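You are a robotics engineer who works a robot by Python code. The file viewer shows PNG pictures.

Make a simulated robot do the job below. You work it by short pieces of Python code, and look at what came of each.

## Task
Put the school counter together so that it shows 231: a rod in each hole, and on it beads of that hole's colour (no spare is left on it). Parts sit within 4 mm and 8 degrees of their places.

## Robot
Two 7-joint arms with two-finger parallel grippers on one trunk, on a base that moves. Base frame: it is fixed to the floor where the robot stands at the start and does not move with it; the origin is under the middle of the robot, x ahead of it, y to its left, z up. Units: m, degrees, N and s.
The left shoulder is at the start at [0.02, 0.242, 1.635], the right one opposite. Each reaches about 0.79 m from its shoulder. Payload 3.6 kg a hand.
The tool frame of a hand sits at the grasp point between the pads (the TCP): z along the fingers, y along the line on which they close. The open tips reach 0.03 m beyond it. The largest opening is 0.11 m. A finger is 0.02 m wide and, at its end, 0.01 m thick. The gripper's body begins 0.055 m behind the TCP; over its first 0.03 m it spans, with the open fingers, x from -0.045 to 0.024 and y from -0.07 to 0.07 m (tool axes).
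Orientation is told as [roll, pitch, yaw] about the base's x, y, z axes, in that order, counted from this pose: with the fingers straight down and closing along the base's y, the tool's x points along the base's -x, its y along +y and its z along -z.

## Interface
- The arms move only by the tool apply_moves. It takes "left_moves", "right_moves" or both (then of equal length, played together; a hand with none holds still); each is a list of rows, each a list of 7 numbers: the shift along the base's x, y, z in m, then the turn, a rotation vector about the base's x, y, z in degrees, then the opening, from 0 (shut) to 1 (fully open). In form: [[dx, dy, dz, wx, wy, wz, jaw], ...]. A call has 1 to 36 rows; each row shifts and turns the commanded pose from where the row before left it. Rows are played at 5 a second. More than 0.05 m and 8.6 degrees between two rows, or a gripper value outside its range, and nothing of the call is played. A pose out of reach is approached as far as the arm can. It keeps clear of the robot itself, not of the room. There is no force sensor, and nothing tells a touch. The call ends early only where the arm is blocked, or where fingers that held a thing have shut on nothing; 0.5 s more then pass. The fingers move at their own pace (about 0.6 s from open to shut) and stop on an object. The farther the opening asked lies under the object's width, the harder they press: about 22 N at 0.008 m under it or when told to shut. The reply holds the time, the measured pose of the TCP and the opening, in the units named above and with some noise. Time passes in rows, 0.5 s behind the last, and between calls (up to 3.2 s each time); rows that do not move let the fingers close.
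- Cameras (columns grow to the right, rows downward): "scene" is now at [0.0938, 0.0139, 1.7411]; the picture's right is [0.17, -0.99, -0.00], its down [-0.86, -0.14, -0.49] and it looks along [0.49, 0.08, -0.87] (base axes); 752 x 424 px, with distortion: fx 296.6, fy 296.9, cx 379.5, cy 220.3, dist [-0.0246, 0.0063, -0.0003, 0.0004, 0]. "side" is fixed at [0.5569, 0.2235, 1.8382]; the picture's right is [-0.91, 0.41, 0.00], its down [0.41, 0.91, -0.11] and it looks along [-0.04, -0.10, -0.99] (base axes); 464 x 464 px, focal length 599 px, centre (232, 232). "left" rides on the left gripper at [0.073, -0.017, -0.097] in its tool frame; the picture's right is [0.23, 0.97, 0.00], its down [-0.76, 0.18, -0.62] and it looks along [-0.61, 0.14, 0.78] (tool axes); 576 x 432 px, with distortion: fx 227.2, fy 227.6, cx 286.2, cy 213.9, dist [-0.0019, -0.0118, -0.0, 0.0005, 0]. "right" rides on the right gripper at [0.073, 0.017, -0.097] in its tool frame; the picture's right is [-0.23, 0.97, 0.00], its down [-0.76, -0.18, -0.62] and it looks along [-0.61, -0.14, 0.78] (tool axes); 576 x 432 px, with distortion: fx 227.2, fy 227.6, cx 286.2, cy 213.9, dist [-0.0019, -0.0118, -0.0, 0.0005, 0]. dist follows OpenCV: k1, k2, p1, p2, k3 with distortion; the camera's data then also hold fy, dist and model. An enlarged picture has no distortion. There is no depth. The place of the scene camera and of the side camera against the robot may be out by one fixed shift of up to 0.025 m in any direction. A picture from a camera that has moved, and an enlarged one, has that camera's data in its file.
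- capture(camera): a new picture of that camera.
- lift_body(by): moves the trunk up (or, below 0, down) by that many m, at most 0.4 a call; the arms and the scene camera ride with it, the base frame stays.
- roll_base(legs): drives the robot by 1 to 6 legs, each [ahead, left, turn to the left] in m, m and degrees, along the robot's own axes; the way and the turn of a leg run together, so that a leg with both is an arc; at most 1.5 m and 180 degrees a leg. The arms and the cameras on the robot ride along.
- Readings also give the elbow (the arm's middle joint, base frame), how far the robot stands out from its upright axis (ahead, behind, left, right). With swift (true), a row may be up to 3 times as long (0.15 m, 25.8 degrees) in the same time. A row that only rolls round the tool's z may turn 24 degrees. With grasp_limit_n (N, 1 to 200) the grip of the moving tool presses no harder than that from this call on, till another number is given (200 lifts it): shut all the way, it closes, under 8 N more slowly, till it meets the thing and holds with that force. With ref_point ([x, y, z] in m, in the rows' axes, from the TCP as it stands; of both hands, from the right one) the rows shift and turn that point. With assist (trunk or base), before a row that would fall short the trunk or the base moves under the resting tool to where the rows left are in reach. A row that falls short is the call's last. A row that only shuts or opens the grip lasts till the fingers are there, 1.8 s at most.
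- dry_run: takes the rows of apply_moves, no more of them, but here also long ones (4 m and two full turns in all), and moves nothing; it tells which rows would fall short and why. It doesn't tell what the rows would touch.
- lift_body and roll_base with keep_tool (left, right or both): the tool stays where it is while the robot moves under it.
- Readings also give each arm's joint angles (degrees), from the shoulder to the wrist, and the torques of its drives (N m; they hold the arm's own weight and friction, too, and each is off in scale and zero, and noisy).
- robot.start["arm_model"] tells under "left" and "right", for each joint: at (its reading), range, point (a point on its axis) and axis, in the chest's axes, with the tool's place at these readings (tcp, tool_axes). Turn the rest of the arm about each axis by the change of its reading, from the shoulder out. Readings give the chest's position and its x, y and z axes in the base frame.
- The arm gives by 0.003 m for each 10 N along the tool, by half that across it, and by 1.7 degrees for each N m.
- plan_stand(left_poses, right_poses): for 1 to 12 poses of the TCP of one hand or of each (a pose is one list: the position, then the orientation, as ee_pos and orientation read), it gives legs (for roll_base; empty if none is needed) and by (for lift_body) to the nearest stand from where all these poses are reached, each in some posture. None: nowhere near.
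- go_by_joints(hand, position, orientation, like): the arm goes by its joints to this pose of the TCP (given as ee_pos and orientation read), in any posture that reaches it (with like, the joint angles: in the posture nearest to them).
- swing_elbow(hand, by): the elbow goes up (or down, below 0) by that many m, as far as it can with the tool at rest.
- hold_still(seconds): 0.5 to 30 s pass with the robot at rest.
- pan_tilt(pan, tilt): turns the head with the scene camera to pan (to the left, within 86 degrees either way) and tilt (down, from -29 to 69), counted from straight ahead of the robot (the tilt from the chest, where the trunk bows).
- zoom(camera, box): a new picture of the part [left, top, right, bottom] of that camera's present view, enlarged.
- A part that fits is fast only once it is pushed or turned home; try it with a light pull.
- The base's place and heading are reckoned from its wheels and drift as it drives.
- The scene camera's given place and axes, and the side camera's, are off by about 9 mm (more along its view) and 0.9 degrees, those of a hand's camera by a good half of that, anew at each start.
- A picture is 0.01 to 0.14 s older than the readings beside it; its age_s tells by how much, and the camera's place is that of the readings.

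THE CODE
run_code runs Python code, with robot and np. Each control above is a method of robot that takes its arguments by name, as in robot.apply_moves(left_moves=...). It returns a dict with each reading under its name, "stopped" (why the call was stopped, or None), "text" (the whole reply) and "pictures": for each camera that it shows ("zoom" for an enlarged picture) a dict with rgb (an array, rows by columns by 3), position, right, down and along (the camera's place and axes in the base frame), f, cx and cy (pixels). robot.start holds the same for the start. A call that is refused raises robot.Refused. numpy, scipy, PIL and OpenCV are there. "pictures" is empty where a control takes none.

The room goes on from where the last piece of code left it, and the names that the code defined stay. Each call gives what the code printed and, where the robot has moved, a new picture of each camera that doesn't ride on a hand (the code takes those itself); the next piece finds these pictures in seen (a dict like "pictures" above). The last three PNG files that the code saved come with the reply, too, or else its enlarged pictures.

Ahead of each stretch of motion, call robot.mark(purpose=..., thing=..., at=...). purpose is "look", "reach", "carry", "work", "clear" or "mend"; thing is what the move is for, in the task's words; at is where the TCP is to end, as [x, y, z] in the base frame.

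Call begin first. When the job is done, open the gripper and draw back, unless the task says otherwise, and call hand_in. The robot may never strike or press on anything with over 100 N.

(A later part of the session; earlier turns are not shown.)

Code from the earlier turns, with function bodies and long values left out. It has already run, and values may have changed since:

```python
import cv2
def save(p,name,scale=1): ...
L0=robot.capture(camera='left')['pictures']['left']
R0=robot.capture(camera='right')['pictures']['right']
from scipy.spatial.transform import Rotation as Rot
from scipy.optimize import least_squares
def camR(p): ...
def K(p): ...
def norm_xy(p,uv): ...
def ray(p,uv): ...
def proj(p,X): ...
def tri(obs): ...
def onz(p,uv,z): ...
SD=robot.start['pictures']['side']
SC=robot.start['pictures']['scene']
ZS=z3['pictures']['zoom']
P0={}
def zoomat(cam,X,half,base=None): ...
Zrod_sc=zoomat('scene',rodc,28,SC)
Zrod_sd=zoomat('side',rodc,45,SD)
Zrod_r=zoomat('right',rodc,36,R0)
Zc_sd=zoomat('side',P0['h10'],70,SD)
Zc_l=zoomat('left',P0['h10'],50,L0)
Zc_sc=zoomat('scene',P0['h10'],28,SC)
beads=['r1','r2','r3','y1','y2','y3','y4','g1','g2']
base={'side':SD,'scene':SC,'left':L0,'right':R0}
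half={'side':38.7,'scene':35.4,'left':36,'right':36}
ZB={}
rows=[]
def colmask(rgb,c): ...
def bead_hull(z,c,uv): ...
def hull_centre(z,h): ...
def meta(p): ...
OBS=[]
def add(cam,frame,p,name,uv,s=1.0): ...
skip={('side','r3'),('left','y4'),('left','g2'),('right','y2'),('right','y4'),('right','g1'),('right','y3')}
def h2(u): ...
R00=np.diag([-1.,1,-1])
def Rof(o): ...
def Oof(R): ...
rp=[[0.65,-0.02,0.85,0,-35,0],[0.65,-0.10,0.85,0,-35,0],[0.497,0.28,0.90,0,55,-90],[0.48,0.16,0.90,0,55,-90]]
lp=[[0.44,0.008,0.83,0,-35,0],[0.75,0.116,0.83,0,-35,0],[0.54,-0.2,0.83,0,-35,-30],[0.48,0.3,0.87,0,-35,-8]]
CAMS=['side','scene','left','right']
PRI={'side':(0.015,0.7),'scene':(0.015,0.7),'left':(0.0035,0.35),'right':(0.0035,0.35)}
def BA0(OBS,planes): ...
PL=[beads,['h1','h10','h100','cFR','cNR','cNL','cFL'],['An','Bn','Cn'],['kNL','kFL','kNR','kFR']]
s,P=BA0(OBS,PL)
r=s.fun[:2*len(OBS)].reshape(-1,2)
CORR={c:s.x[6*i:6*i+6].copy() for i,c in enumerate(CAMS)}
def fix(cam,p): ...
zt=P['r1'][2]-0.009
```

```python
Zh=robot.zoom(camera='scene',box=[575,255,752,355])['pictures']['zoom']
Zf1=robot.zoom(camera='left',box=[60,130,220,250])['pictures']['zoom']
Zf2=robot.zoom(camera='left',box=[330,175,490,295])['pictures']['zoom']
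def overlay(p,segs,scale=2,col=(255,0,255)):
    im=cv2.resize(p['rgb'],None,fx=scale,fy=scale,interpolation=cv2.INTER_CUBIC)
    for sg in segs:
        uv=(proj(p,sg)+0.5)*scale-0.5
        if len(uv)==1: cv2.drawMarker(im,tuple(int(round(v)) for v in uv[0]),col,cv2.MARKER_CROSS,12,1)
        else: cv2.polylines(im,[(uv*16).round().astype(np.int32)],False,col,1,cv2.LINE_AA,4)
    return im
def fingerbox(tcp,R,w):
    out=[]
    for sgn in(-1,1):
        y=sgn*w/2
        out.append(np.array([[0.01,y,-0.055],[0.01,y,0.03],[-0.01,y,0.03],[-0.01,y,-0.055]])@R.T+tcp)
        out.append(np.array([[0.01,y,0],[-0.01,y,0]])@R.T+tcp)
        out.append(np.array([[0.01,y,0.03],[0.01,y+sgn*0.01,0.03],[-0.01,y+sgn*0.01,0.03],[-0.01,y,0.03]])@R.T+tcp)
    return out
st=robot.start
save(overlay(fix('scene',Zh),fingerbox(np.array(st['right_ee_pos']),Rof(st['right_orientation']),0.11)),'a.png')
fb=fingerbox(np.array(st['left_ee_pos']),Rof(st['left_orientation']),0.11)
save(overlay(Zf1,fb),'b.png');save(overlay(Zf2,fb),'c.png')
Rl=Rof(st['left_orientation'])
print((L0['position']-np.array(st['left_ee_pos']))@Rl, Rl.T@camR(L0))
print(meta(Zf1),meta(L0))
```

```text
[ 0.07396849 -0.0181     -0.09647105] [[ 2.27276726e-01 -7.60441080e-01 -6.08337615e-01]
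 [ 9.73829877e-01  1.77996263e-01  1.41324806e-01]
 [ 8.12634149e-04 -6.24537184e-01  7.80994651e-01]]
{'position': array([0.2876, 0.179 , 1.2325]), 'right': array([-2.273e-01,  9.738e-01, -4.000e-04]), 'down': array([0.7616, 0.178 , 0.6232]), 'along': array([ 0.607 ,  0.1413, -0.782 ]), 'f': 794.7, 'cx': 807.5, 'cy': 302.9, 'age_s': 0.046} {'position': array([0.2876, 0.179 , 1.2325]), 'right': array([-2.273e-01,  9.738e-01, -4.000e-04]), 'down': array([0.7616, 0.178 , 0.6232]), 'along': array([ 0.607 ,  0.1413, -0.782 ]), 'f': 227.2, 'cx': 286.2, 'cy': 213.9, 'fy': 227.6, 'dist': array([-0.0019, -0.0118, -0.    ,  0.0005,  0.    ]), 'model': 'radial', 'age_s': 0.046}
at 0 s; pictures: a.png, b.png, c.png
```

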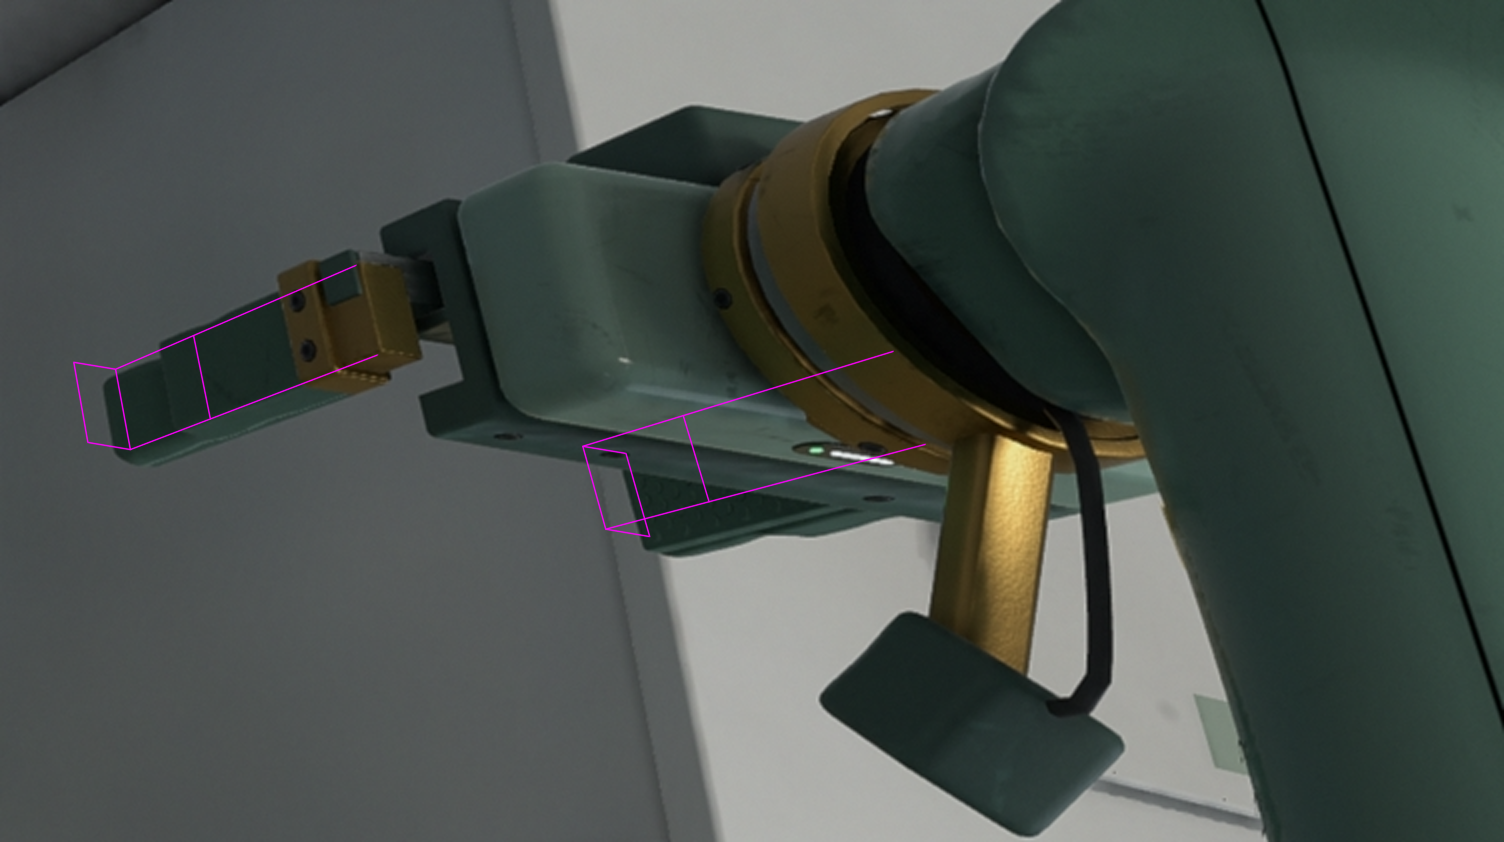

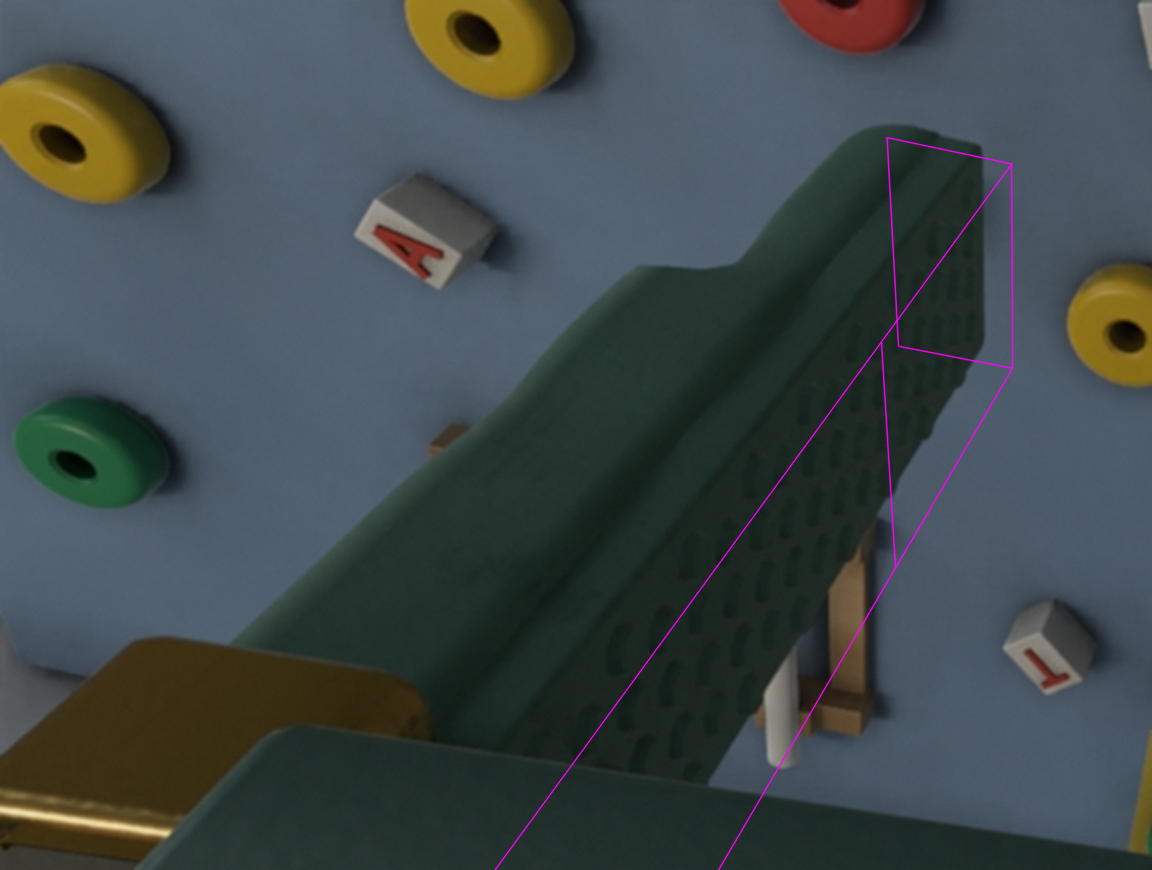

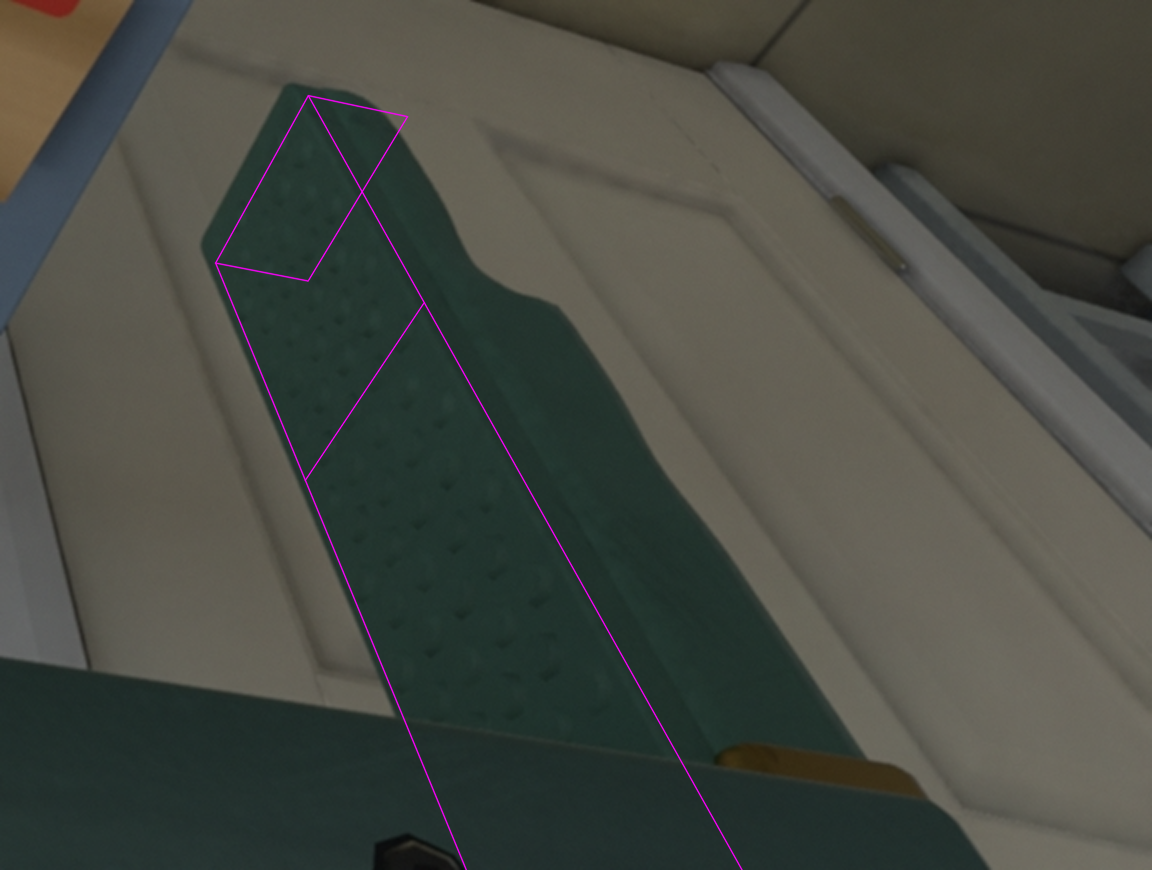

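```python
print(tri([(fix('scene',SC),(657,367)),(R0,(116.5,116.5))]),tri([(fix('scene',SC),(636,229)),(R0,(202.5,272.5))]))
AM=robot.start['arm_model']
def FK(hand,q):
    m=AM[hand];R=np.eye(3);t=np.zeros(3);pts=[]
    for i in range(7):
        a=np.array(m['axis'][i]);a=a/np.linalg.norm(a);p=np.array(m['point'][i])
        pts.append(R@p+t)
        Ri=cv2.Rodrigues(a*np.radians(q[i]-m['at'][i]))[0]
        t=t+R@(p-Ri@p);R=R@Ri
    return R@np.array(m['tcp'])+t,R@np.array(m['tool_axes']).T,np.array(pts)
def IK(hand,pos,R,chest,q0,w=0.002):
    m=AM[hand];lo,hi=np.array(m['range']).T
    def f(q):
        p,Rq,_=FK(hand,q)
        return np.r_[(p+chest-pos)*100,cv2.Rodrigues(Rq@R.T)[0].ravel()*30,(q-q0)*w]
    s=least_squares(f,np.clip(q0,lo+1,hi-1),bounds=(lo,hi))
    return s.x,np.linalg.norm(s.fun[:3])*10,np.degrees(np.linalg.norm(s.fun[3:6])/30),FK(hand,s.x)[2][3]+chest
q0=np.array(AM['left']['at'])
def tcp_for(pt,o,zt=0.024): return np.array(pt)-Rof(o)[:,2]*zt
tests=[('stay',[0.36,0.197,1.112],[0,0,0]),('rodA',[0.67,-0.02,0.814],[0,-35,-3]),('rodC',[0.665,-0.1,0.814],[0,-35,-3]),
('ins1',[0.483,0.186,0.885],[0,55,90]),('ins100',[0.501,0.306,0.885],[0,55,90]),('ins1b',[0.483,0.186,0.885],[0,55,120]),
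('r2',P['r2'],[0,-35,-8]),('r3',P['r3'],[0,-35,0]),('r1',P['r1'],[0,-35,-30]),('y2',P['y2'],[0,-35,-30]),('g2',P['g2'],[0,-35,0]),('g1',P['g1'],[0,-35,-35]),('b1',P['h1']+[0,0,.11],[0,-35,-8]),('b100',P['h100']+[0,0,.01],[0,-35,-8])]
for ch in ([0.1,-0.05,1.233],[0.1,-0.05,1.16]):
    print(ch)
    for n,pt,o in tests:
        q,e,ea,el=IK('left',tcp_for(pt,o),Rof(o),np.array(ch),q0)
        print(' ',n,q.round(0),round(e,1),round(ea,1),el.round(2))
```

```text
(array([ 0.29776781, -0.78192791,  0.75295678]), [0.0017, 0.0017]) (array([ 0.73095308, -0.77667261,  0.82353273]), [0.0006, 0.0006])
[0.1, -0.05, 1.233]
  stay [  85.   64.  -61.  141.  159. -136.  130.] 0.0 0.0 [0.28 0.46 1.23]
  rodA [ 31.  -8. -31.  67.  15. -79.  54.] 0.0 0.0 [0.3  0.14 0.98]
  rodC [ 37. -17. -37.  52.   9. -75.  62.] 0.0 0.0 [0.32 0.08 1.01]
  ins1 [  11.   37.   -7.   92.  127. -108.  134.] 0.0 0.0 [0.19 0.38 0.99]
  ins100 [  20.   45.   -7.   68.  141. -121.  125.] 0.0 0.0 [0.22 0.41 1.03]
  ins1b [  -6.   18.   15.  112.  100. -101.  150.] 0.0 0.0 [0.12 0.29 0.94]
  r2 [ -4.   6. -38. 115.  12. -92.  58.] 0.0 0.0 [0.12 0.21 0.92]
  r3 [ 28.   1. -14.  70.  20. -74.  35.] 0.0 0.0 [0.29 0.19 0.97]
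  r1 [  8.  -7. -51.  94.  14. -86.  48.] 0.0 0.0 [0.18 0.13 0.93]
  y2 [ 24. -17. -46.  68.  15. -75.  42.] 0.0 0.0 [0.25 0.08 0.97]
  g2 [ 49.   0. -24.  34.  23. -56.  33.] 0.0 0.0 [0.37 0.18 1.05]
  g1 [ 60. -23. -90.  23.  63. -41.  35.] 24.4 1.5 [0.36 0.04 1.1 ]
  b1 [  -0.    6.   -0.  138.   55. -128.   45.] 0.0 0.0 [0.15 0.22 0.92]
  b100 [ -9.  20.  13. 117.  55. -90.  17.] 0.0 0.0 [0.1  0.3  0.94]
[0.1, -0.05, 1.16]
  stay [ 139.   62. -107.  133.  164. -117.  108.] 0.1 0.0 [0.24 0.46 1.28]
  rodA [ 33.  -9. -28.  78.  21. -95.  56.] 0.0 0.0 [0.31 0.13 0.92]
  rodC [ 38. -18. -34.  65.  15. -91.  62.] 0.0 0.0 [0.32 0.08 0.94]
  ins1 [  15.   47.  -11.  100.  134. -103.  142.] 0.0 0.0 [0.2  0.42 0.96]
  ins100 [  22.   55.  -12.   78.  150. -117.  132.] 0.0 0.0 [0.21 0.44 1.  ]
  ins1b [ -4.  30.  12. 121. 106. -97. 164.] 0.0 0.0 [0.13 0.35 0.89]
  r2 [  -2.    1.  -36.  125.   20. -111.   59.] 0.0 0.0 [0.13 0.18 0.85]
  r3 [ 31.   4. -17.  81.  30. -91.  44.] 0.0 0.0 [0.31 0.21 0.91]
  r1 [  10.  -11.  -50.  104.   21. -103.   51.] 0.0 0.0 [0.19 0.11 0.87]
  y2 [ 25. -18. -45.  79.  22. -92.  46.] 0.0 0.0 [0.26 0.07 0.91]
  g2 [ 47.   1. -19.  53.  27. -76.  37.] 0.0 0.0 [0.37 0.19 0.97]
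  g1 [ 67. -23. -88.  27.  69. -51.  38.] 3.2 0.2 [0.37 0.04 1.05]
  b1 [  15.  -23.   13.  143.   60. -164.   40.] 3.6 0.7 [0.22 0.08 0.89]
  b100 [  -3.   20.   17.  126.   66. -111.   28.] 0.0 0.0 [0.13 0.3  0.87]
at 0 s; pictures: none, as the robot has not moved
```

```python
for zz in (1.4,1.2,1.0,0.83):
    for x in (0.55,0.6,0.65,0.7):
        r=robot.plan_stand(left_poses=[[x,0.242,zz,0,0,0]])
        print(zz,x,r['text'].replace('\n',' '))
```

```text
1.4 0.55 legs: [[0.075, 0.0, 0.0]] by: 0.0
1.4 0.6 legs: [[0.15, 0.0, 0.0]] by: 0.0
1.4 0.65 legs: [[0.15, 0.0, 0.0]] by: 0.0
1.4 0.7 legs: [[0.15, 0.0, 0.0], [0.0, 0.0, -15.0]] by: 0.0
1.2 0.55 legs: [[0.075, 0.0, 0.0]] by: -0.1
1.2 0.6 legs: [[0.15, 0.0, 0.0]] by: -0.1
1.2 0.65 legs: [[0.15, 0.0, 0.0]] by: -0.2
1.2 0.7 legs: [[0.225, 0.0, 0.0]] by: -0.1
1.0 0.55 legs: [[0.075, 0.0, 0.0]] by: -0.3
1.0 0.6 legs: [[0.075, 0.0, 0.0]] by: -0.4
1.0 0.65 legs: [[0.225, 0.0, 0.0]] by: -0.2
1.0 0.7 legs: [[0.225, 0.0, 0.0]] by: -0.3
0.83 0.55 legs: [] by: -0.5
0.83 0.6 legs: [] by: -0.6
0.83 0.65 legs: [] by: -0.7
0.83 0.7 legs: [[0.15, 0.0, 0.0]] by: -0.5
at 0 s; pictures: scene, side
```

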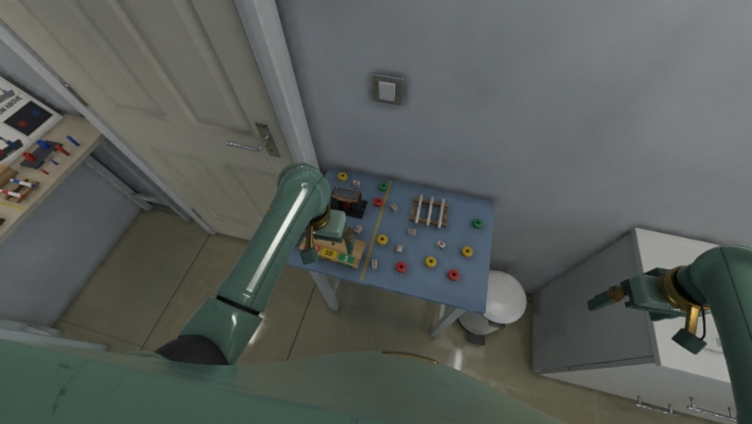

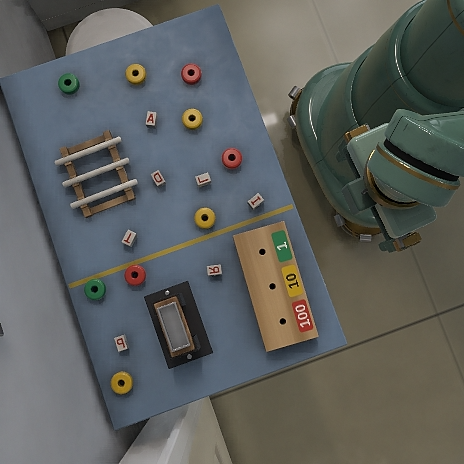

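```python
robot.mark(purpose='reach',thing='rod',at=[0.66,-0.019,0.833])
r=robot.roll_base(legs=[[0.10,-0.05,0]]);print(r['stopped'],r['robot x, y, heading'],r['left_ee_pos'])
assert r['stopped'] is None
FR={}
def snap(name,cams=('left','scene','side')):
    d={}
    for c in cams:
        q=robot.capture(camera=c);d[c]=q['pictures'][c]
    d['reply']=q;FR[name]=d;return d
d=snap(1)
print(d['reply']['text'],d['reply'].keys())
# enlargements for calibration from this stand
ZZ={}
for cam in ('left','scene','side'):
    for b in beads+['h10']:
        try: ZZ[1,cam,b]=zoomat(cam,P[b],half[cam] if b!='h10' else {'left':60,'scene':40,'side':70}[cam],d[cam])
        except Exception as e: print(cam,b,e)
print(meta(d['side']))
r=robot.lift_body(by=-0.16);print(r['text'])
d=snap(2);save(d['left'],'a.png',2)
```

```text
None [0.0992, -0.0511, -0.1] [0.4618, 0.1467, 1.1362]
taken dict_keys(['stopped', 'text', 'taken', 'pictures'])
{'position': array([0.5569, 0.2235, 1.8382]), 'right': array([-0.911 ,  0.4123,  0.    ]), 'down': array([ 0.41  ,  0.9059, -0.106 ]), 'along': array([-0.0437, -0.0965, -0.9944]), 'f': 599.0, 'cx': 232.0, 'cy': 232.0, 'age_s': 0.015}
time: 4.4
left_ee_pos: [0.4627, 0.1466, 0.9756]
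left_orientation: [0.0, 0.1, 0.0]
left_grip_width: 0.1101
left_joint angles: [5.1, 2.6, -10.9, 91.6, 43.1, -117.7, 50.7]
left_joint torques: [12.64, -0.45, 0.01, 6.81, -0.09, 0.14, -0.01]
left_elbow: [0.1773, 0.2011, 1.1643]
right_ee_pos: [0.4231, -0.4788, 0.9855]
right_orientation: [0.0, 0.1, -0.1]
right_grip_width: 0.11
right_joint angles: [-2.1, 42.5, -10.0, 90.8, 71.4, -97.7, 37.8]
right_joint torques: [6.78, 8.3, 4.95, 3.56, -0.07, 0.09, -0.03]
right_elbow: [0.1412, -0.4984, 1.2415]
trunk travel left (down, up): [-0.588, 0.175]
robot x, y, heading: [0.099, -0.051, -0.1]
stands out: [0.42, 0.313, 0.304, 0.519]
chest position: [0.1046, -0.0499, 1.4755]
chest axes: [[1.0, -0.001, -0.0085], [0.001, 1.0, 0.0], [0.0085, 0.0, 1.0]]
head pan, tilt: [9.6, 60.5]
at 4 s; pictures: scene, side, a.png
```

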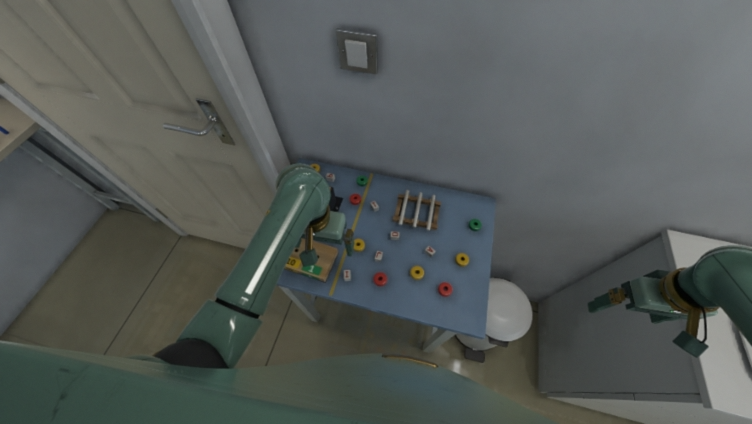

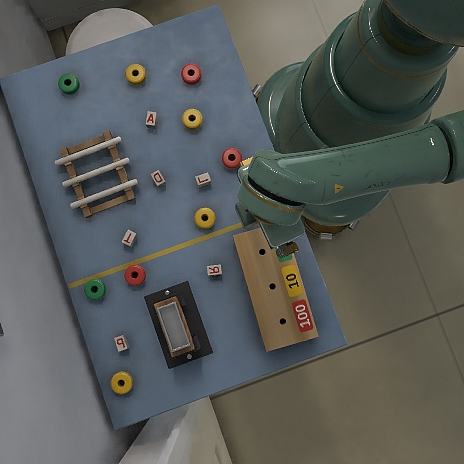

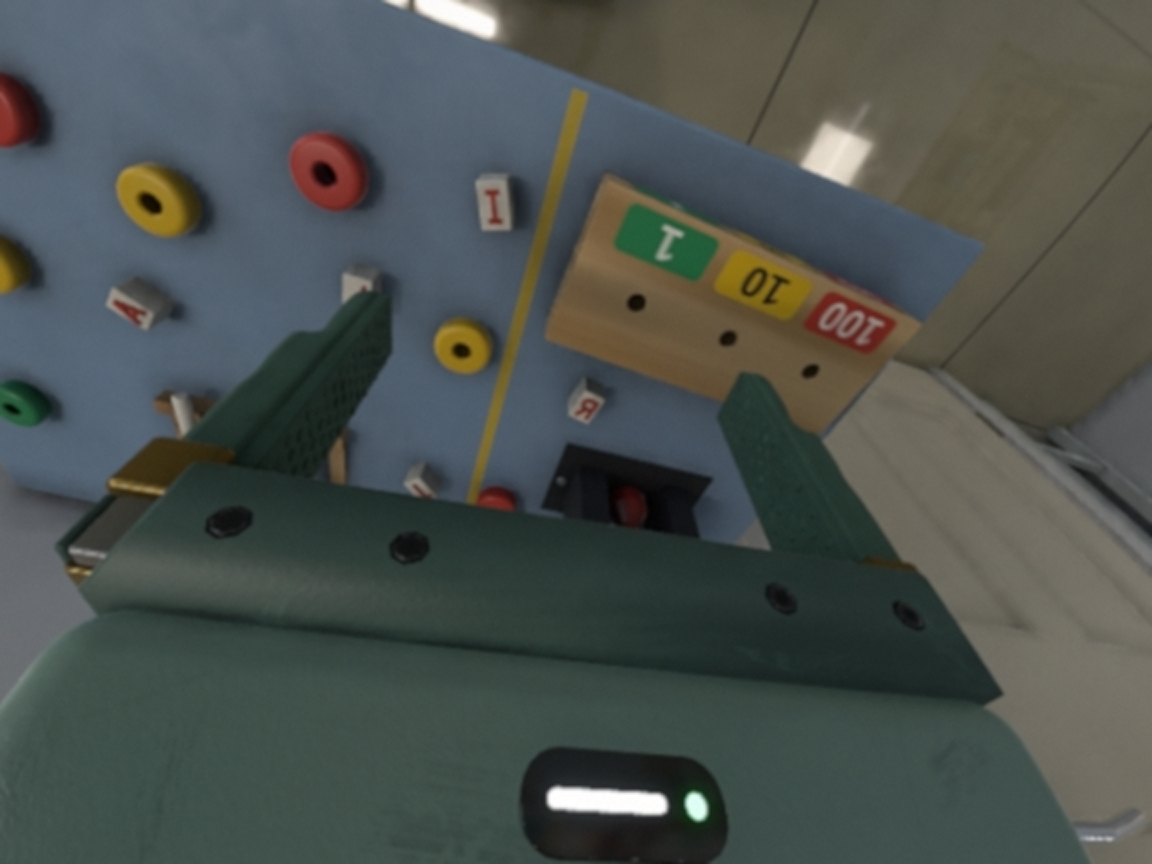

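```python
def grab(fr,cams,names):
    d=FR[fr]
    for cam in cams:
        for b in names:
            p=d[cam];uv=proj(p,P[b])[0];H,W=p['rgb'].shape[:2]
            v=(P[b]-p['position'])@camR(p)
            if v[2]<=0.02 or np.hypot(v[0],v[1])/v[2]>1.7 or not(8<uv[0]<W-8 and 8<uv[1]<H-8): continue
            hh=half[cam]
            if b in beads: hh=max(hh,p['f']*0.028*np.linalg.norm(v)/v[2]**2)
            ZZ[fr,cam,b]=zoomat(cam,P[b],min(hh,H/2),fix(cam,p))
holes=['h1','h10','h100']
grab(2,('left','scene'),beads+holes)
print(meta(FR[2]['left']))
r=robot.lift_body(by=-0.24,keep_tool='left');print(r['text'])
d=snap(3);grab(3,('left','scene','side'),beads+holes);print(meta(d['left']),meta(d['scene']))
LAST=r
```

```text
{'position': array([0.3883, 0.1304, 1.0735]), 'right': array([-2.268e-01,  9.739e-01, -6.000e-04]), 'down': array([0.7614, 0.1777, 0.6234]), 'along': array([ 0.6073,  0.1409, -0.7819]), 'f': 227.2, 'cx': 286.2, 'cy': 213.9, 'fy': 227.6, 'dist': array([-0.0019, -0.0118, -0.    ,  0.0005,  0.    ]), 'model': 'radial', 'age_s': 0.035}
time: 5.9
left_ee_pos: [0.4624, 0.1463, 0.9753]
left_orientation: [-0.1, 0.0, -0.1]
left_grip_width: 0.1101
left_joint angles: [5.3, -4.1, -4.6, 104.1, 49.5, -139.2, 57.0]
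left_joint torques: [12.21, -2.1, -0.43, 6.41, -0.07, 0.03, 0.05]
left_elbow: [0.1797, 0.17, 1.1004]
left hand out of reach, approached as far as the arm can: row 1
right_ee_pos: [0.4242, -0.4797, 0.921]
right_orientation: [0.0, 0.0, -0.1]
right_grip_width: 0.11
right_joint angles: [-2.4, 43.2, -9.9, 91.8, 71.7, -97.3, 38.1]
right_joint torques: [6.04, 9.11, 4.97, 4.25, 0.08, -0.03, 0.05]
right_elbow: [0.1402, -0.5042, 1.1758]
trunk travel left (down, up): [-0.524, 0.239]
robot x, y, heading: [0.099, -0.051, -0.1]
stands out: [0.419, 0.313, 0.299, 0.522]
chest position: [0.1095, -0.0493, 1.4104]
chest axes: [[0.9998, -0.001, -0.0212], [0.001, 1.0, 0.0001], [0.0212, -0.0001, 0.9998]]
head pan, tilt: [9.6, 60.5]
{'position': array([0.3879, 0.1303, 1.0732]), 'right': array([-0.2258,  0.9742, -0.0017]), 'down': array([0.761 , 0.1775, 0.624 ]), 'along': array([ 0.6082,  0.1395, -0.7815]), 'f': 227.2, 'cx': 286.2, 'cy': 213.9, 'fy': 227.6, 'dist': array([-0.0019, -0.0118, -0.    ,  0.0005,  0.    ]), 'model': 'radial', 'age_s': 0.021} {'position': array([ 0.2047, -0.0366,  1.5163]), 'right': array([ 1.649e-01, -9.863e-01, -2.000e-04]), 'down': array([-0.8584, -0.1435, -0.4926]), 'along': array([ 0.4858,  0.0814, -0.8703]), 'f': 296.6, 'cx': 379.5, 'cy': 220.3, 'fy': 296.9, 'dist': array([-0.0246,  0.0063, -0.0003,  0.0004,  0.    ]), 'model': 'radial', 'age_s': 0.02}
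at 6 s; pictures: scene, side, 170_zoom.png, 171_zoom.png, 172_zoom.png
```

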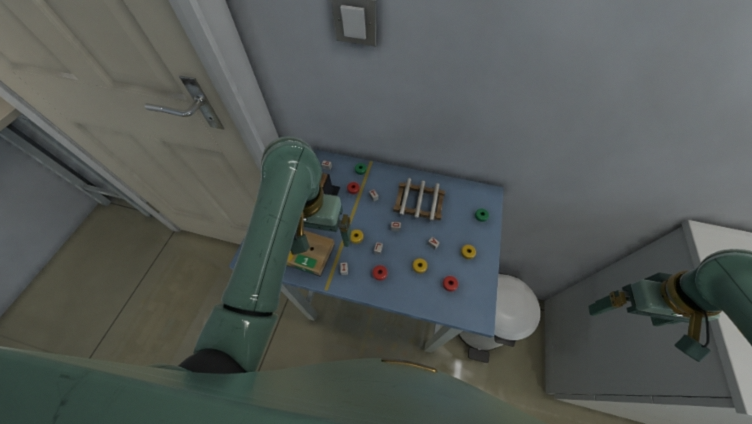

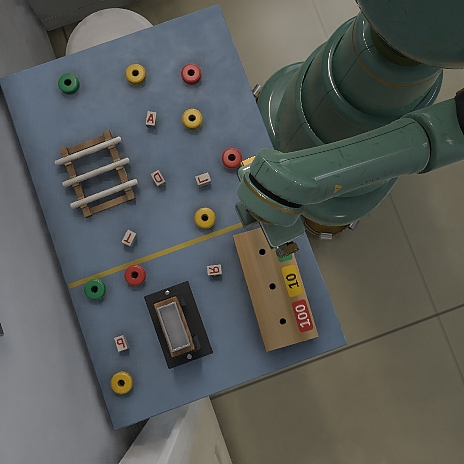

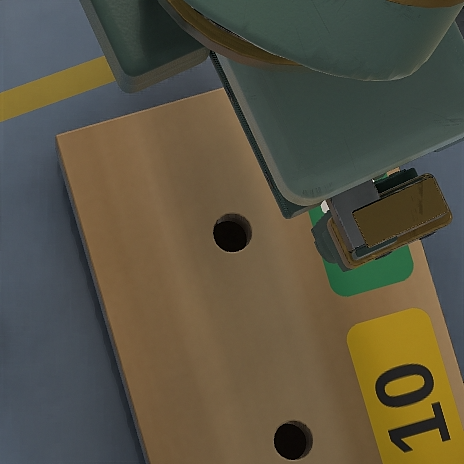

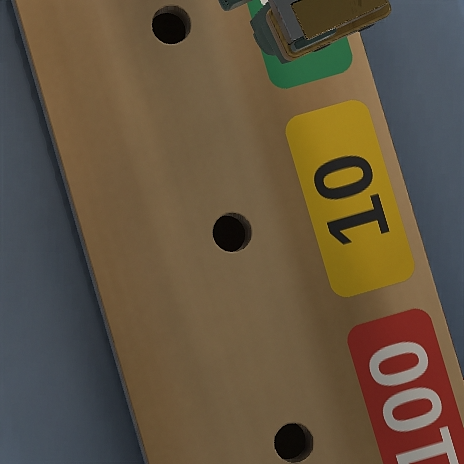

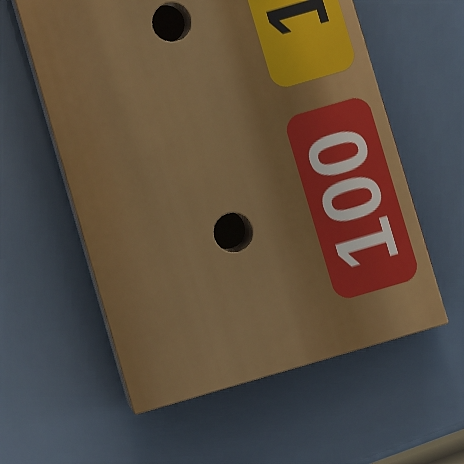

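```python
from scipy.ndimage import map_coordinates
from scipy.optimize import minimize
TH=np.linspace(0,2*np.pi,72,endpoint=False);CIRC=np.c_[np.cos(TH),np.sin(TH),0*TH]
def fit_hole(p,X,r=0.0056,search=0.006):
    g=np.log(cv2.GaussianBlur(p['rgb'].astype(np.float32)[...,:2].mean(2),(0,0),0.8)+25)
    def samp(c,rad):
        uv=proj(p,c+CIRC*rad);return map_coordinates(g,[uv[:,1],uv[:,0]],order=1,mode='nearest')
    def sc(x,d):
        c=X+[x[0]*1e-3,x[1]*1e-3,0];rad=x[2]*1e-3
        e=samp(c,rad+d)-samp(c,rad-d);return -np.mean(np.sign(e)*np.sqrt(np.abs(e)))
    G=np.arange(-search*1e3,search*1e3+.1,0.5)
    b=min(((sc([a,c,r*1e3],0.0008),a,c) for a in G for c in G))
    x=np.array([b[1],b[2],r*1e3])
    s=minimize(sc,x,args=(0.0003,),method='Nelder-Mead',options=dict(initial_simplex=np.vstack([x,x+np.eye(3)*0.3]),xatol=0.005))
    return X+[s.x[0]*1e-3,s.x[1]*1e-3,0],s.x[2],-s.fun
def tile(p,uv,hw,segs=(),label='',size=150,pts=()):
    sc=size/(2*hw);M=np.array([[sc,0,size/2-uv[0]*sc],[0,sc,size/2-uv[1]*sc]])
    im=cv2.warpAffine(p['rgb'],M,(size,size),flags=cv2.INTER_CUBIC)
    for sg in segs:
        q=sg*sc+M[:,2];cv2.polylines(im,[(q*16).round().astype(np.int32)],True,(255,0,255),1,cv2.LINE_AA,4)
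    for q in pts:
        q=q*sc+M[:,2];cv2.circle(im,tuple(int(round(v*16)) for v in q),16,(255,0,255),-1,cv2.LINE_AA,4)
    cv2.putText(im,label,(2,12),0,0.4,(255,255,255),1);return im
def sheet(T,name,n=10):
    while len(T)%n: T=T+[np.zeros_like(T[0])]
    save(np.vstack([np.hstack(T[i:i+n]) for i in range(0,len(T),n)]),name)
def harvest(frs):
    T=[]
    for (fr,cam,b),z in list(ZZ.items()):
        if fr not in frs or (cam=='side' and b in beads): continue
        f=fix(cam,z)
        if b in beads:
            try:
                u0=proj(f,P[b])[0];h=bead_hull(z,b[0],u0);uv,ext=hull_centre(f,h)
            except Exception: continue
            v=P[b]-f['position'];dist=np.linalg.norm(v);ext=ext*dist*1000;se=abs(v[2])/dist;ce=np.sqrt(1-se*se)
            exp=26*se+7*ce+10
            H,W=z['rgb'].shape[:2]
            off=np.linalg.norm(np.cross(v,ray(f,uv)[1]))
            ok=abs(ext[0]-36)<1.2 and abs(ext[1]-exp)<1.8 and off<0.008 and h.min()>1 and h[:,0].max()<W-2 and h[:,1].max()<H-2
            if ok:
                add(cam,fr,z,b,uv,max(1.0,z['f']/dist*0.0002));T.append(tile(z,uv,np.ptp(h,axis=0).max()*0.65,[h],f'{fr} {cam} {b} {ext[0]:.1f} {ext[1]-exp:.1f}'))
        elif b in holes:
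            for hn in (holes if fr==1 else [b]):
                c,rad,q=fit_hole(f,P[hn]);uv=proj(f,c)[0];cc=proj(f,c+CIRC*rad*1e-3)
                if q>0.3 and abs(rad-5.55)<0.3:
                    add(cam,fr,z,hn,uv,0.6);T.append(tile(z,uv,np.ptp(cc,axis=0).max()*0.8,[],f'{fr} {cam} {hn} {rad:.2f}',pts=cc[::4]))
    return T
OBS0=list(OBS)
T=harvest([1,2,3]);sheet(T,'a.png',12)
```

```text
at 6 s; pictures: a.png
```

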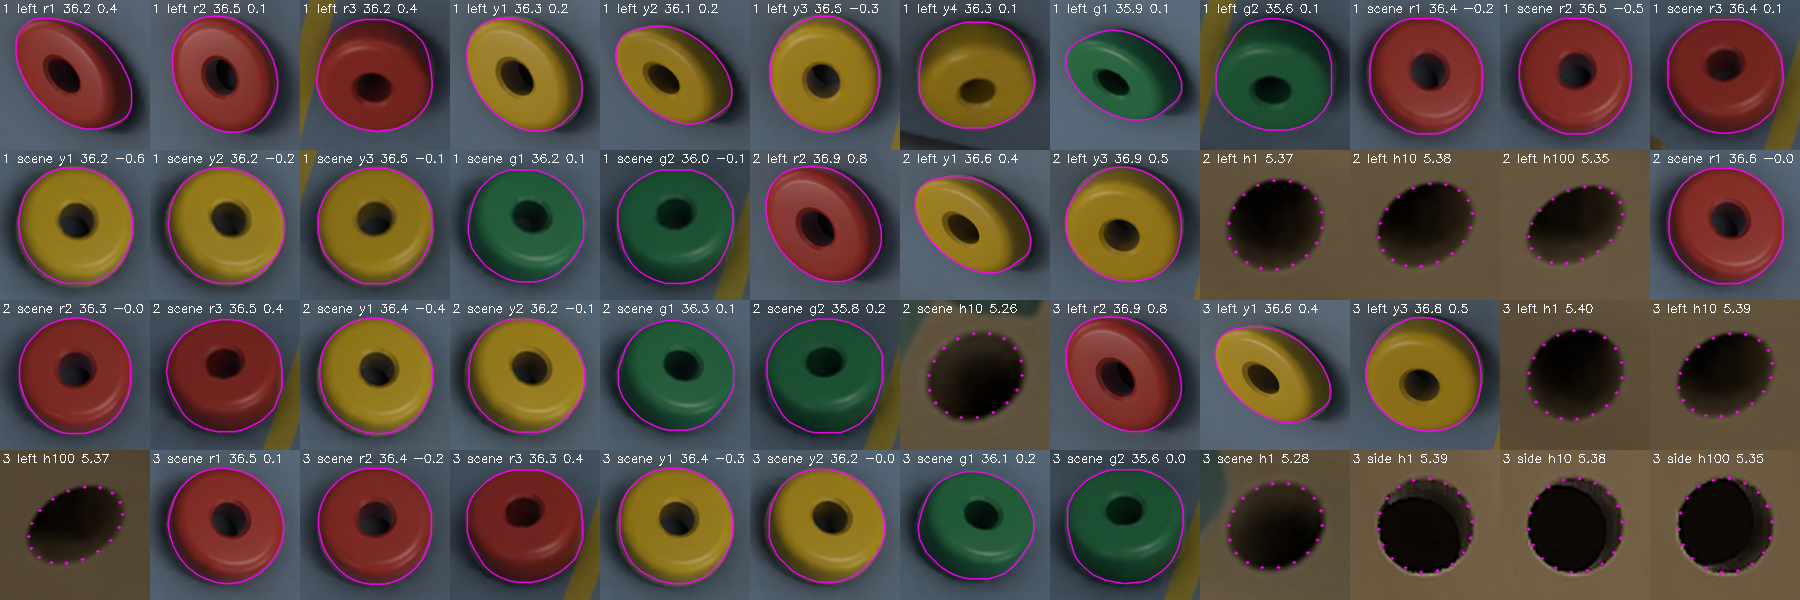

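```python
from scipy.sparse import lil_matrix
READ=[(robot.start['left_ee_pos'],robot.start['left_orientation'],meta(L0)),([0.4618,0.1467,1.1362],[0,0.1,0],meta(FR[1]['left'])),([0.4627,0.1466,0.9756],[0,0.1,0],meta(FR[2]['left'])),(LAST['left_ee_pos'],LAST['left_orientation'],meta(FR[3]['left']))]
def mount():
    t=np.array([(np.array(c['position'])-p)@Rof(o) for p,o,c in READ]);Rm=Rot.from_matrix([Rof(o).T@camR(c) for p,o,c in READ])
    return t.mean(0),Rm.mean().as_matrix(),t.std(0)
MT,MR,sd=mount();print(MT,sd,MR.round(4))
def toolpose(c):
    R=camR(c)@MR.T;return np.array(c['position'])-R@MT,R
# fingertip pad corners in the left camera (tool-fixed points)
TOOLOBS=[(norm_xy(Zf1,h2((982,146)))[0],[0.01,-0.055,0.03]),(norm_xy(Zf1,h2((984,345)))[0],[-0.01,-0.055,0.03]),(norm_xy(Zf2,h2((287,82)))[0],[0.01,0.055,0.03]),(norm_xy(Zf2,h2((200,245)))[0],[-0.01,0.055,0.03])]
def BA(OBS,planes,verbose=True):
    global P,CORR,FRC
    names=sorted({o['name'] for o in OBS});fk=sorted({(str(o['frame']),o['cam']) for o in OBS if o['cam']!='side'})
    nf=len(fk)
    x0=np.r_[np.concatenate([CORR[c] for c in CAMS]),np.zeros(3),np.zeros(6*nf),np.concatenate([P[n] if n in P else tri([(fix(o['cam'],o['p']),o['uv']) for o in OBS if o['name']==n])[0] for n in names])]
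    ci=np.array([CAMS.index(o['cam']) for o in OBS]);ni=np.array([names.index(o['name']) for o in OBS])
    fi=np.array([fk.index((str(o['frame']),o['cam'])) if o['cam']!='side' else nf for o in OBS])
    z0=np.array([o['frame']==0 and o['cam']!='side' for o in OBS])
    Rr=np.array([camR(o['p']) for o in OBS]);tt=np.array([o['p']['position'] for o in OBS]);nn=np.array([norm_xy(o['p'],o['uv'])[0] for o in OBS]);w=np.array([o['p']['f']/o['s'] for o in OBS])
    def f(x):
        C=x[:24].reshape(4,6);D=x[24:27];F=np.vstack([x[27:27+6*nf].reshape(-1,6),np.zeros(6)]);X=x[27+6*nf:].reshape(-1,3)
        Y=X[ni].copy();Y[z0]+=np.c_[D[0]-D[2]*Y[z0,1],D[1]+D[2]*Y[z0,0],0*Y[z0,0]]
        Y=np.einsum('ni,nij->nj',Y-tt,Rr)
        Y=Rot.from_rotvec(-F[fi,3:]).apply(Y-F[fi,:3]);Y=Rot.from_rotvec(-C[ci,3:]).apply(Y-C[ci,:3])
        r=[((Y[:,:2]/Y[:,2:]-nn)*w[:,None]).ravel()]
        for n,pt in TOOLOBS:
            y=Rot.from_rotvec(-C[2,3:]).apply((np.array(pt)-MT)@MR-C[2,:3]);r.append((y[:2]/y[2]-n)*y[2]/0.0006)
        for i,c in enumerate(CAMS): r+=[C[i,:3]/PRI[c][0],C[i,3:]/np.radians(PRI[c][1])]
        r+=[D/[0.003,0.003,0.004],(F[:-1,:3]/0.0004).ravel(),(F[:-1,3:]/np.radians(0.05)).ravel()]
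        for pl in planes:
            z=np.array([X[names.index(n),2] for n in pl if n in names]);r.append((z-z.mean())/0.0002)
        return np.concatenate(r)
    s=least_squares(f,x0,loss='soft_l1',f_scale=2,x_scale=0.001)
    for n,X in zip(names,s.x[27+6*nf:].reshape(-1,3)): P[n]=X
    CORR={c:s.x[6*i:6*i+6].copy() for i,c in enumerate(CAMS)};FRC=dict(zip(fk,s.x[27:27+6*nf].reshape(-1,6)))
    r=s.fun[:2*len(OBS)].reshape(-1,2)
    if verbose:
        for c in CAMS: print(c,(CORR[c][:3]*1000).round(1),np.degrees(CORR[c][3:]).round(2))
        print('drift',(s.x[24:27]*1000).round(1),'rms',r.std().round(2),'tool',s.fun[2*len(OBS):2*len(OBS)+8].round(1))
        for k in fk: print(k,(FRC[k][:3]*1000).round(1),np.degrees(FRC[k][3:]).round(2))
        for o,e in zip(OBS,r):
            if np.abs(e).max()>2: print('out',o['frame'],o['cam'],o['name'],e.round(1))
        for n in names: print(n,P[n].round(4))
    return s
s=BA(OBS,PL)
```

```text
[ 0.07389492 -0.01685021 -0.09714656] [0.00079915 0.00075648 0.00067525] [[ 2.266e-01 -7.606e-01 -6.083e-01]
 [ 9.740e-01  1.776e-01  1.408e-01]
 [ 9.000e-04 -6.244e-01  7.811e-01]]
side [ 4.7 18.6  5.1] [ 0.38 -0.06  0.16]
scene [-12.9   2.4  30.3] [ 0.42  0.02 -0.36]
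left [0.4 1.4 1.1] [0.22 0.17 0.07]
right [ 5.2 -1.8  1.6] [ 0.16 -0.15 -0.23]
drift [ 0.1 -2.   0.2] rms 0.39 tool [ 0.2 -0.4  0.4  0.9  0.2 -0.7 -0.5  0.3]
('0', 'left') [ 0.1  0.1 -0.1] [-0.    0.    0.01]
('0', 'right') [ 0.1 -0.   0. ] [ 0. -0. -0.]
('0', 'scene') [ 0.1  0.  -0. ] [-0.01  0.04 -0.01]
('1', 'left') [ 0.9 -0.3 -0.5] [0.03 0.06 0.01]
('1', 'scene') [-0.  0. -0.] [-0.   -0.01  0.  ]
('2', 'left') [-0.5  0.1  0.2] [-0.01 -0.03 -0.01]
('2', 'scene') [-0.1 -0.   0. ] [ 0.01 -0.01  0.  ]
('3', 'left') [-0.4  0.1  0.3] [-0.01 -0.03 -0.01]
('3', 'scene') [-0.1 -0.   0. ] [ 0.01 -0.01  0.  ]
An [ 0.6266 -0.0115  0.8158]
Bn [ 0.6244 -0.0517  0.8158]
Cn [ 0.6222 -0.0916  0.8158]
cFL [0.5451 0.3417 0.8315]
cFR [0.5152 0.1442 0.8315]
cNL [0.4564 0.3548 0.8315]
cNR [0.4269 0.1575 0.8315]
cNRb [0.4284 0.1579 0.8029]
g1 [ 0.6666 -0.2253  0.8052]
g2 [0.7664 0.128  0.8053]
h1 [0.482  0.1893 0.8315]
h10 [0.4908 0.2488 0.8315]
h100 [0.4997 0.3082 0.8316]
kFL [0.7324 0.0073 0.8108]
kFR [ 0.7262 -0.1217  0.8108]
kNL [0.6421 0.0122 0.8108]
kNR [ 0.635  -0.1172  0.8108]
r1 [ 0.4617 -0.1517  0.8052]
r2 [0.4598 0.0175 0.8054]
r3 [0.6948 0.1342 0.8053]
y1 [ 0.494  -0.0756  0.8054]
y2 [ 0.5517 -0.1919  0.8053]
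y3 [0.5461 0.0941 0.8054]
y4 [0.7867 0.29   0.8053]
at 6 s; pictures: none, as the robot has not moved
```

```python
for p,o,c in READ: print(((np.array(c['position'])-p)@Rof(o)*1000).round(1),Oof(toolpose(c)[1]).round(2),o)
from scipy.interpolate import PchipInterpolator
CMD={'p':np.array(LAST['left_ee_pos']),'R':Rof([0,0,0]),'j':1.0}
def mkrows(wps,vmax=0.04,wmax=7.5,nmin=3,start=None,ease=(True,True)):
    """smooth path from the commanded pose through waypoints (pos,R,opening in m)"""
    st=start or CMD
    ps=[st['p']]+[np.array(w[0],float) for w in wps];Rs=[st['R']]+[w[1] for w in wps];js=[st['j']]+[min(1,w[2]/0.11) for w in wps]
    rv=np.array([Rot.from_matrix(R@Rs[0].T).as_rotvec() for R in Rs]);ps=np.array(ps)
    seg=[max(np.linalg.norm(ps[i+1]-ps[i])/vmax,np.degrees(Rot.from_matrix(Rs[i+1]@Rs[i].T).magnitude())/wmax,1e-3) for i in range(len(wps))]
    u=np.r_[0,np.cumsum(np.array(seg)**0.7)]
    F=PchipInterpolator(u,np.c_[ps,rv,js]);uu=np.linspace(0,u[-1],400);Y=F(uu);RR=Rot.from_rotvec(Y[:,3:6])
    ds=np.maximum(np.linalg.norm(np.diff(Y[:,:3],axis=0),axis=1)/vmax,np.degrees((RR[1:]*RR[:-1].inv()).magnitude())/wmax)+1e-9
    S=np.r_[0,np.cumsum(ds)]
    n=max(nmin,int(np.ceil(S[-1])))
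    while True:
        k=np.arange(n);v=np.ones(n)
        if ease[0]: v=np.minimum(v,(k+0.6)/3)
        if ease[1]: v=np.minimum(v,(n-1-k+0.5)/4)
        if v.sum()>=S[-1]: break
        n+=1
    Z=F(np.interp(np.cumsum(v)/v.sum()*S[-1],S,uu));rows=[];pp=ps[0];Rp=Rot.identity()
    for z in Z:
        Rz=Rot.from_rotvec(z[3:6]);rows.append([*(z[:3]-pp),*np.degrees((Rz*Rp.inv()).as_rotvec()),float(np.clip(z[6],0,1))]);pp=z[:3];Rp=Rz
    return [[float(a) for a in r] for r in rows],{'p':ps[-1].copy(),'R':Rs[-1].copy(),'j':js[-1]}
def endof(rows,st=None):
    st=st or CMD;p=st['p'].copy();R=st['R'].copy();out=[]
    for r in rows:
        p=p+r[:3];R=Rot.from_rotvec(r[3:6],degrees=True).as_matrix()@R;out.append({'p':p,'R':R,'j':r[6]})
    return out
LOG=[]
def play(rows,**kw):
    global CMD,LAST
    e=endof(rows)[-1]
    r=robot.apply_moves(left_moves=rows,**kw);CMD=e;LAST=r
    c=r['pictures'].get('left') or robot.capture(camera='left')['pictures']['left']
    READ.append((r['left_ee_pos'],r['left_orientation'],meta(c)));LOG.append((dict(e),{k:v for k,v in r.items() if k!='pictures'},meta(c)))
    tp,tR=toolpose(c)
    print('t',r['time'],'stopped',r['stopped'],'cmd',e['p'].round(4),'ee-cmd',((r['left_ee_pos']-e['p'])*1e3).round(1),'cam-cmd',((tp-e['p'])*1e3).round(1),'rot',np.degrees(Rot.from_matrix(Rof(r['left_orientation'])@e['R'].T).as_rotvec()).round(2),'w',r['left_grip_width'])
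    print('   q',r['left_joint angles'],'tq',r['left_joint torques'],'elbow',r['left_elbow'],'chest',r['chest position'])
    for l in r['text'].split('\n'):
        if any(k in l for k in('reach','block','short','shut on')): print('   !!',l)
    return r
# coarse hand model for clearance checks (tool frame)
def boxpts(x,y,z,st=0.006):
    g=np.meshgrid(*[np.linspace(a,b,max(2,int((b-a)/st)+1)) for a,b in(x,y,z)]);return np.c_[g[0].ravel(),g[1].ravel(),g[2].ravel()]
BODY=np.vstack([boxpts((-0.045,0.024),(-0.07,0.07),(-0.085,-0.055)),boxpts((-0.05,0.04),(-0.06,0.06),(-0.13,-0.085),0.012),boxpts((-0.045,0.045),(-0.045,0.045),(-0.23,-0.13),0.015),boxpts((-0.023,0.023),(-0.023,0.023),(-0.028,0.002))@MR.T+MT])
def handpts(w): return np.vstack([BODY]+[boxpts((-0.01,0.01),(w/2,w/2+t),z,0.004)*[1,s,1] for s in(-1,1) for t,z in((0.01,(0.008,0.03)),(0.016,(-0.055,0.008)))])
def lowest(rows,st=None):
    return [round(float((handpts(e['j']*0.11)@e['R'].T+e['p'])[:,2].min()),3) for e in endof(rows,st)]
fs=fix('side',Zrod_sd)
for n,u in {'Af':(203,797),'Bf':(122,577),'Cf':(42,358)}.items():
    P[n]=onz(fs,h2(u),P['An'][2]);v=P[n]-P[n[0]+'n'];print(n,P[n].round(4),np.linalg.norm(v),np.degrees(np.arctan2(v[1],v[0])))
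print('rail',tri([(fs,h2((770,678))),(fix('scene',Zrod_sc),h2((557,560)))]))
print('box top',tri([(fix('side',SD),(175,296)),(fix('scene',ZS),(282.5,125))]))
rows,e=mkrows([([0.615,-0.010,0.915],Rof([0,-35,-3]),0.028)])
print(len(rows),lowest(rows));print(robot.dry_run(left_moves=rows)['text'])
```

```text
[ 74.  -18.1 -96.5] [0.01 0.09 0.04] [0.0, 0.1, 0.0]
[ 72.6 -16.8 -96.5] [-0.06  0.12 -0.09] [0, 0.1, 0]
[ 74.6 -16.2 -97.8] [0.   0.07 0.01] [0, 0.1, 0]
[ 74.5 -16.3 -97.9] [-0.05  0.02 -0.05] [-0.1, 0.0, -0.1]
Af [ 0.747  -0.0188  0.8158] 0.12057963247109603 -3.4401306839179377
Bf [ 0.7449 -0.0586  0.8158] 0.12071669788656368 -3.3108453943945504
Cf [ 0.7427 -0.0986  0.8158] 0.12069734623575337 -3.3343762052974526
rail (array([ 0.65469616, -0.00192592,  0.80587926]), [0.0016, 0.0016])
box top (array([0.64136898, 0.19701052, 0.87762212]), [0.0013, 0.0013])
10 [0.943, 0.938, 0.929, 0.92, 0.911, 0.902, 0.894, 0.889, 0.886, 0.885]
every row is in reach
at 6 s; pictures: scene, side
```

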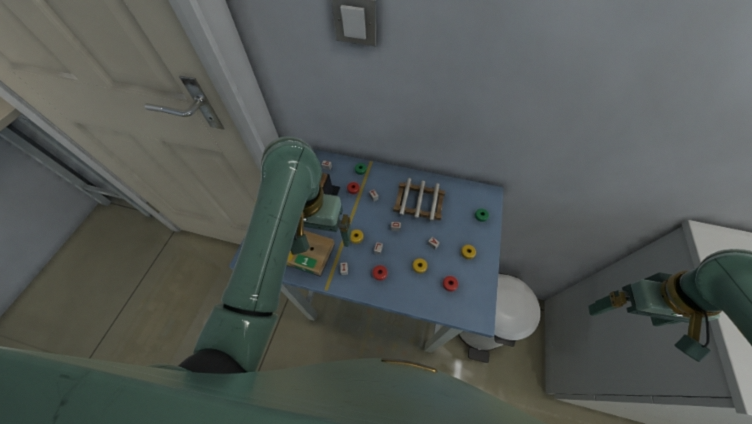

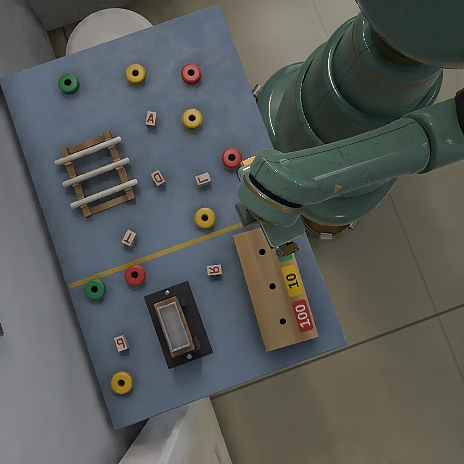

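```python
robot.mark(purpose='reach',thing='rod',at=[0.658,-0.013,0.835])
r=play(rows)
d=snap(4);grab(4,('left','scene'),beads+holes)
print(meta(d['left'])['position'],LOG[-1][2]['position'])
r=robot.lift_body(by=-0.175,keep_tool='left');print(r['text']);LAST=r
d=snap(5);grab(5,('left','scene'),beads+holes)
READ.append((r['left_ee_pos'],r['left_orientation'],meta(d['left'])))
for p,o,c in READ: print(((np.array(c['position'])-p)@Rof(o)*1000).round(1),Oof(toolpose(c)[1]).round(2),o)
save(d['left'],'a.png',2)
```

```text
t 8.4 stopped None cmd [ 0.615 -0.01   0.915] ee-cmd [-1.5 -0.7  0.9] cam-cmd [-0.5 -0.6  1.1] rot [0.01 0.2  0.1 ] w 0.0269
   q [23.7, -4.4, -36.2, 62.6, 5.9, -64.2, 56.6] tq [16.38, -4.24, 0.63, 7.33, -0.24, 0.31, 0.0] elbow [0.2688, 0.1521, 1.134] chest [0.1093, -0.0495, 1.4107]
[ 0.4977 -0.0215  0.9538] [ 0.4977 -0.0215  0.9538]
time: 11.0
left_ee_pos: [0.6154, -0.0116, 0.9175]
left_orientation: [-0.1, -34.8, -2.9]
left_grip_width: 0.0269
left_joint angles: [22.2, -7.9, -28.8, 93.8, 16.3, -98.0, 55.4]
left_joint torques: [15.71, -5.27, -0.11, 7.09, -0.33, 0.32, 0.05]
left_elbow: [0.267, 0.135, 0.9882]
left hand out of reach, approached as far as the arm can: row 1
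right_ee_pos: [0.4233, -0.4804, 0.7848]
right_orientation: [0.0, 0.1, -0.1]
right_grip_width: 0.11
right_joint angles: [-4.1, 44.4, -7.9, 95.7, 71.4, -95.9, 38.8]
right_joint torques: [6.0, 8.08, 4.39, 3.78, -0.09, 0.07, -0.04]
right_elbow: [0.145, -0.5095, 1.0448]
trunk travel left (down, up): [-0.387, 0.376]
robot x, y, heading: [0.099, -0.051, -0.1]
stands out: [0.54, 0.313, 0.302, 0.528]
chest position: [0.1304, -0.0513, 1.2741]
chest axes: [[0.9967, -0.001, -0.0809], [0.001, 1.0, 0.0002], [0.0809, -0.0003, 0.9967]]
head pan, tilt: [9.5, 60.5]
[ 74.  -18.1 -96.5] [0.01 0.09 0.04] [0.0, 0.1, 0.0]
[ 72.6 -16.8 -96.5] [-0.06  0.12 -0.09] [0, 0.1, 0]
[ 74.6 -16.2 -97.8] [0.   0.07 0.01] [0, 0.1, 0]
[ 74.5 -16.3 -97.9] [-0.05  0.02 -0.05] [-0.1, 0.0, -0.1]
[ 72.9 -16.6 -96.8] [  0.14 -34.75  -3.03] [0.0, -34.8, -2.9]
[ 73.7 -16.9 -97. ] [ 1.000e-02 -3.481e+01 -2.820e+00] [-0.1, -34.8, -2.9]
at 11 s; pictures: scene, side, a.png
```

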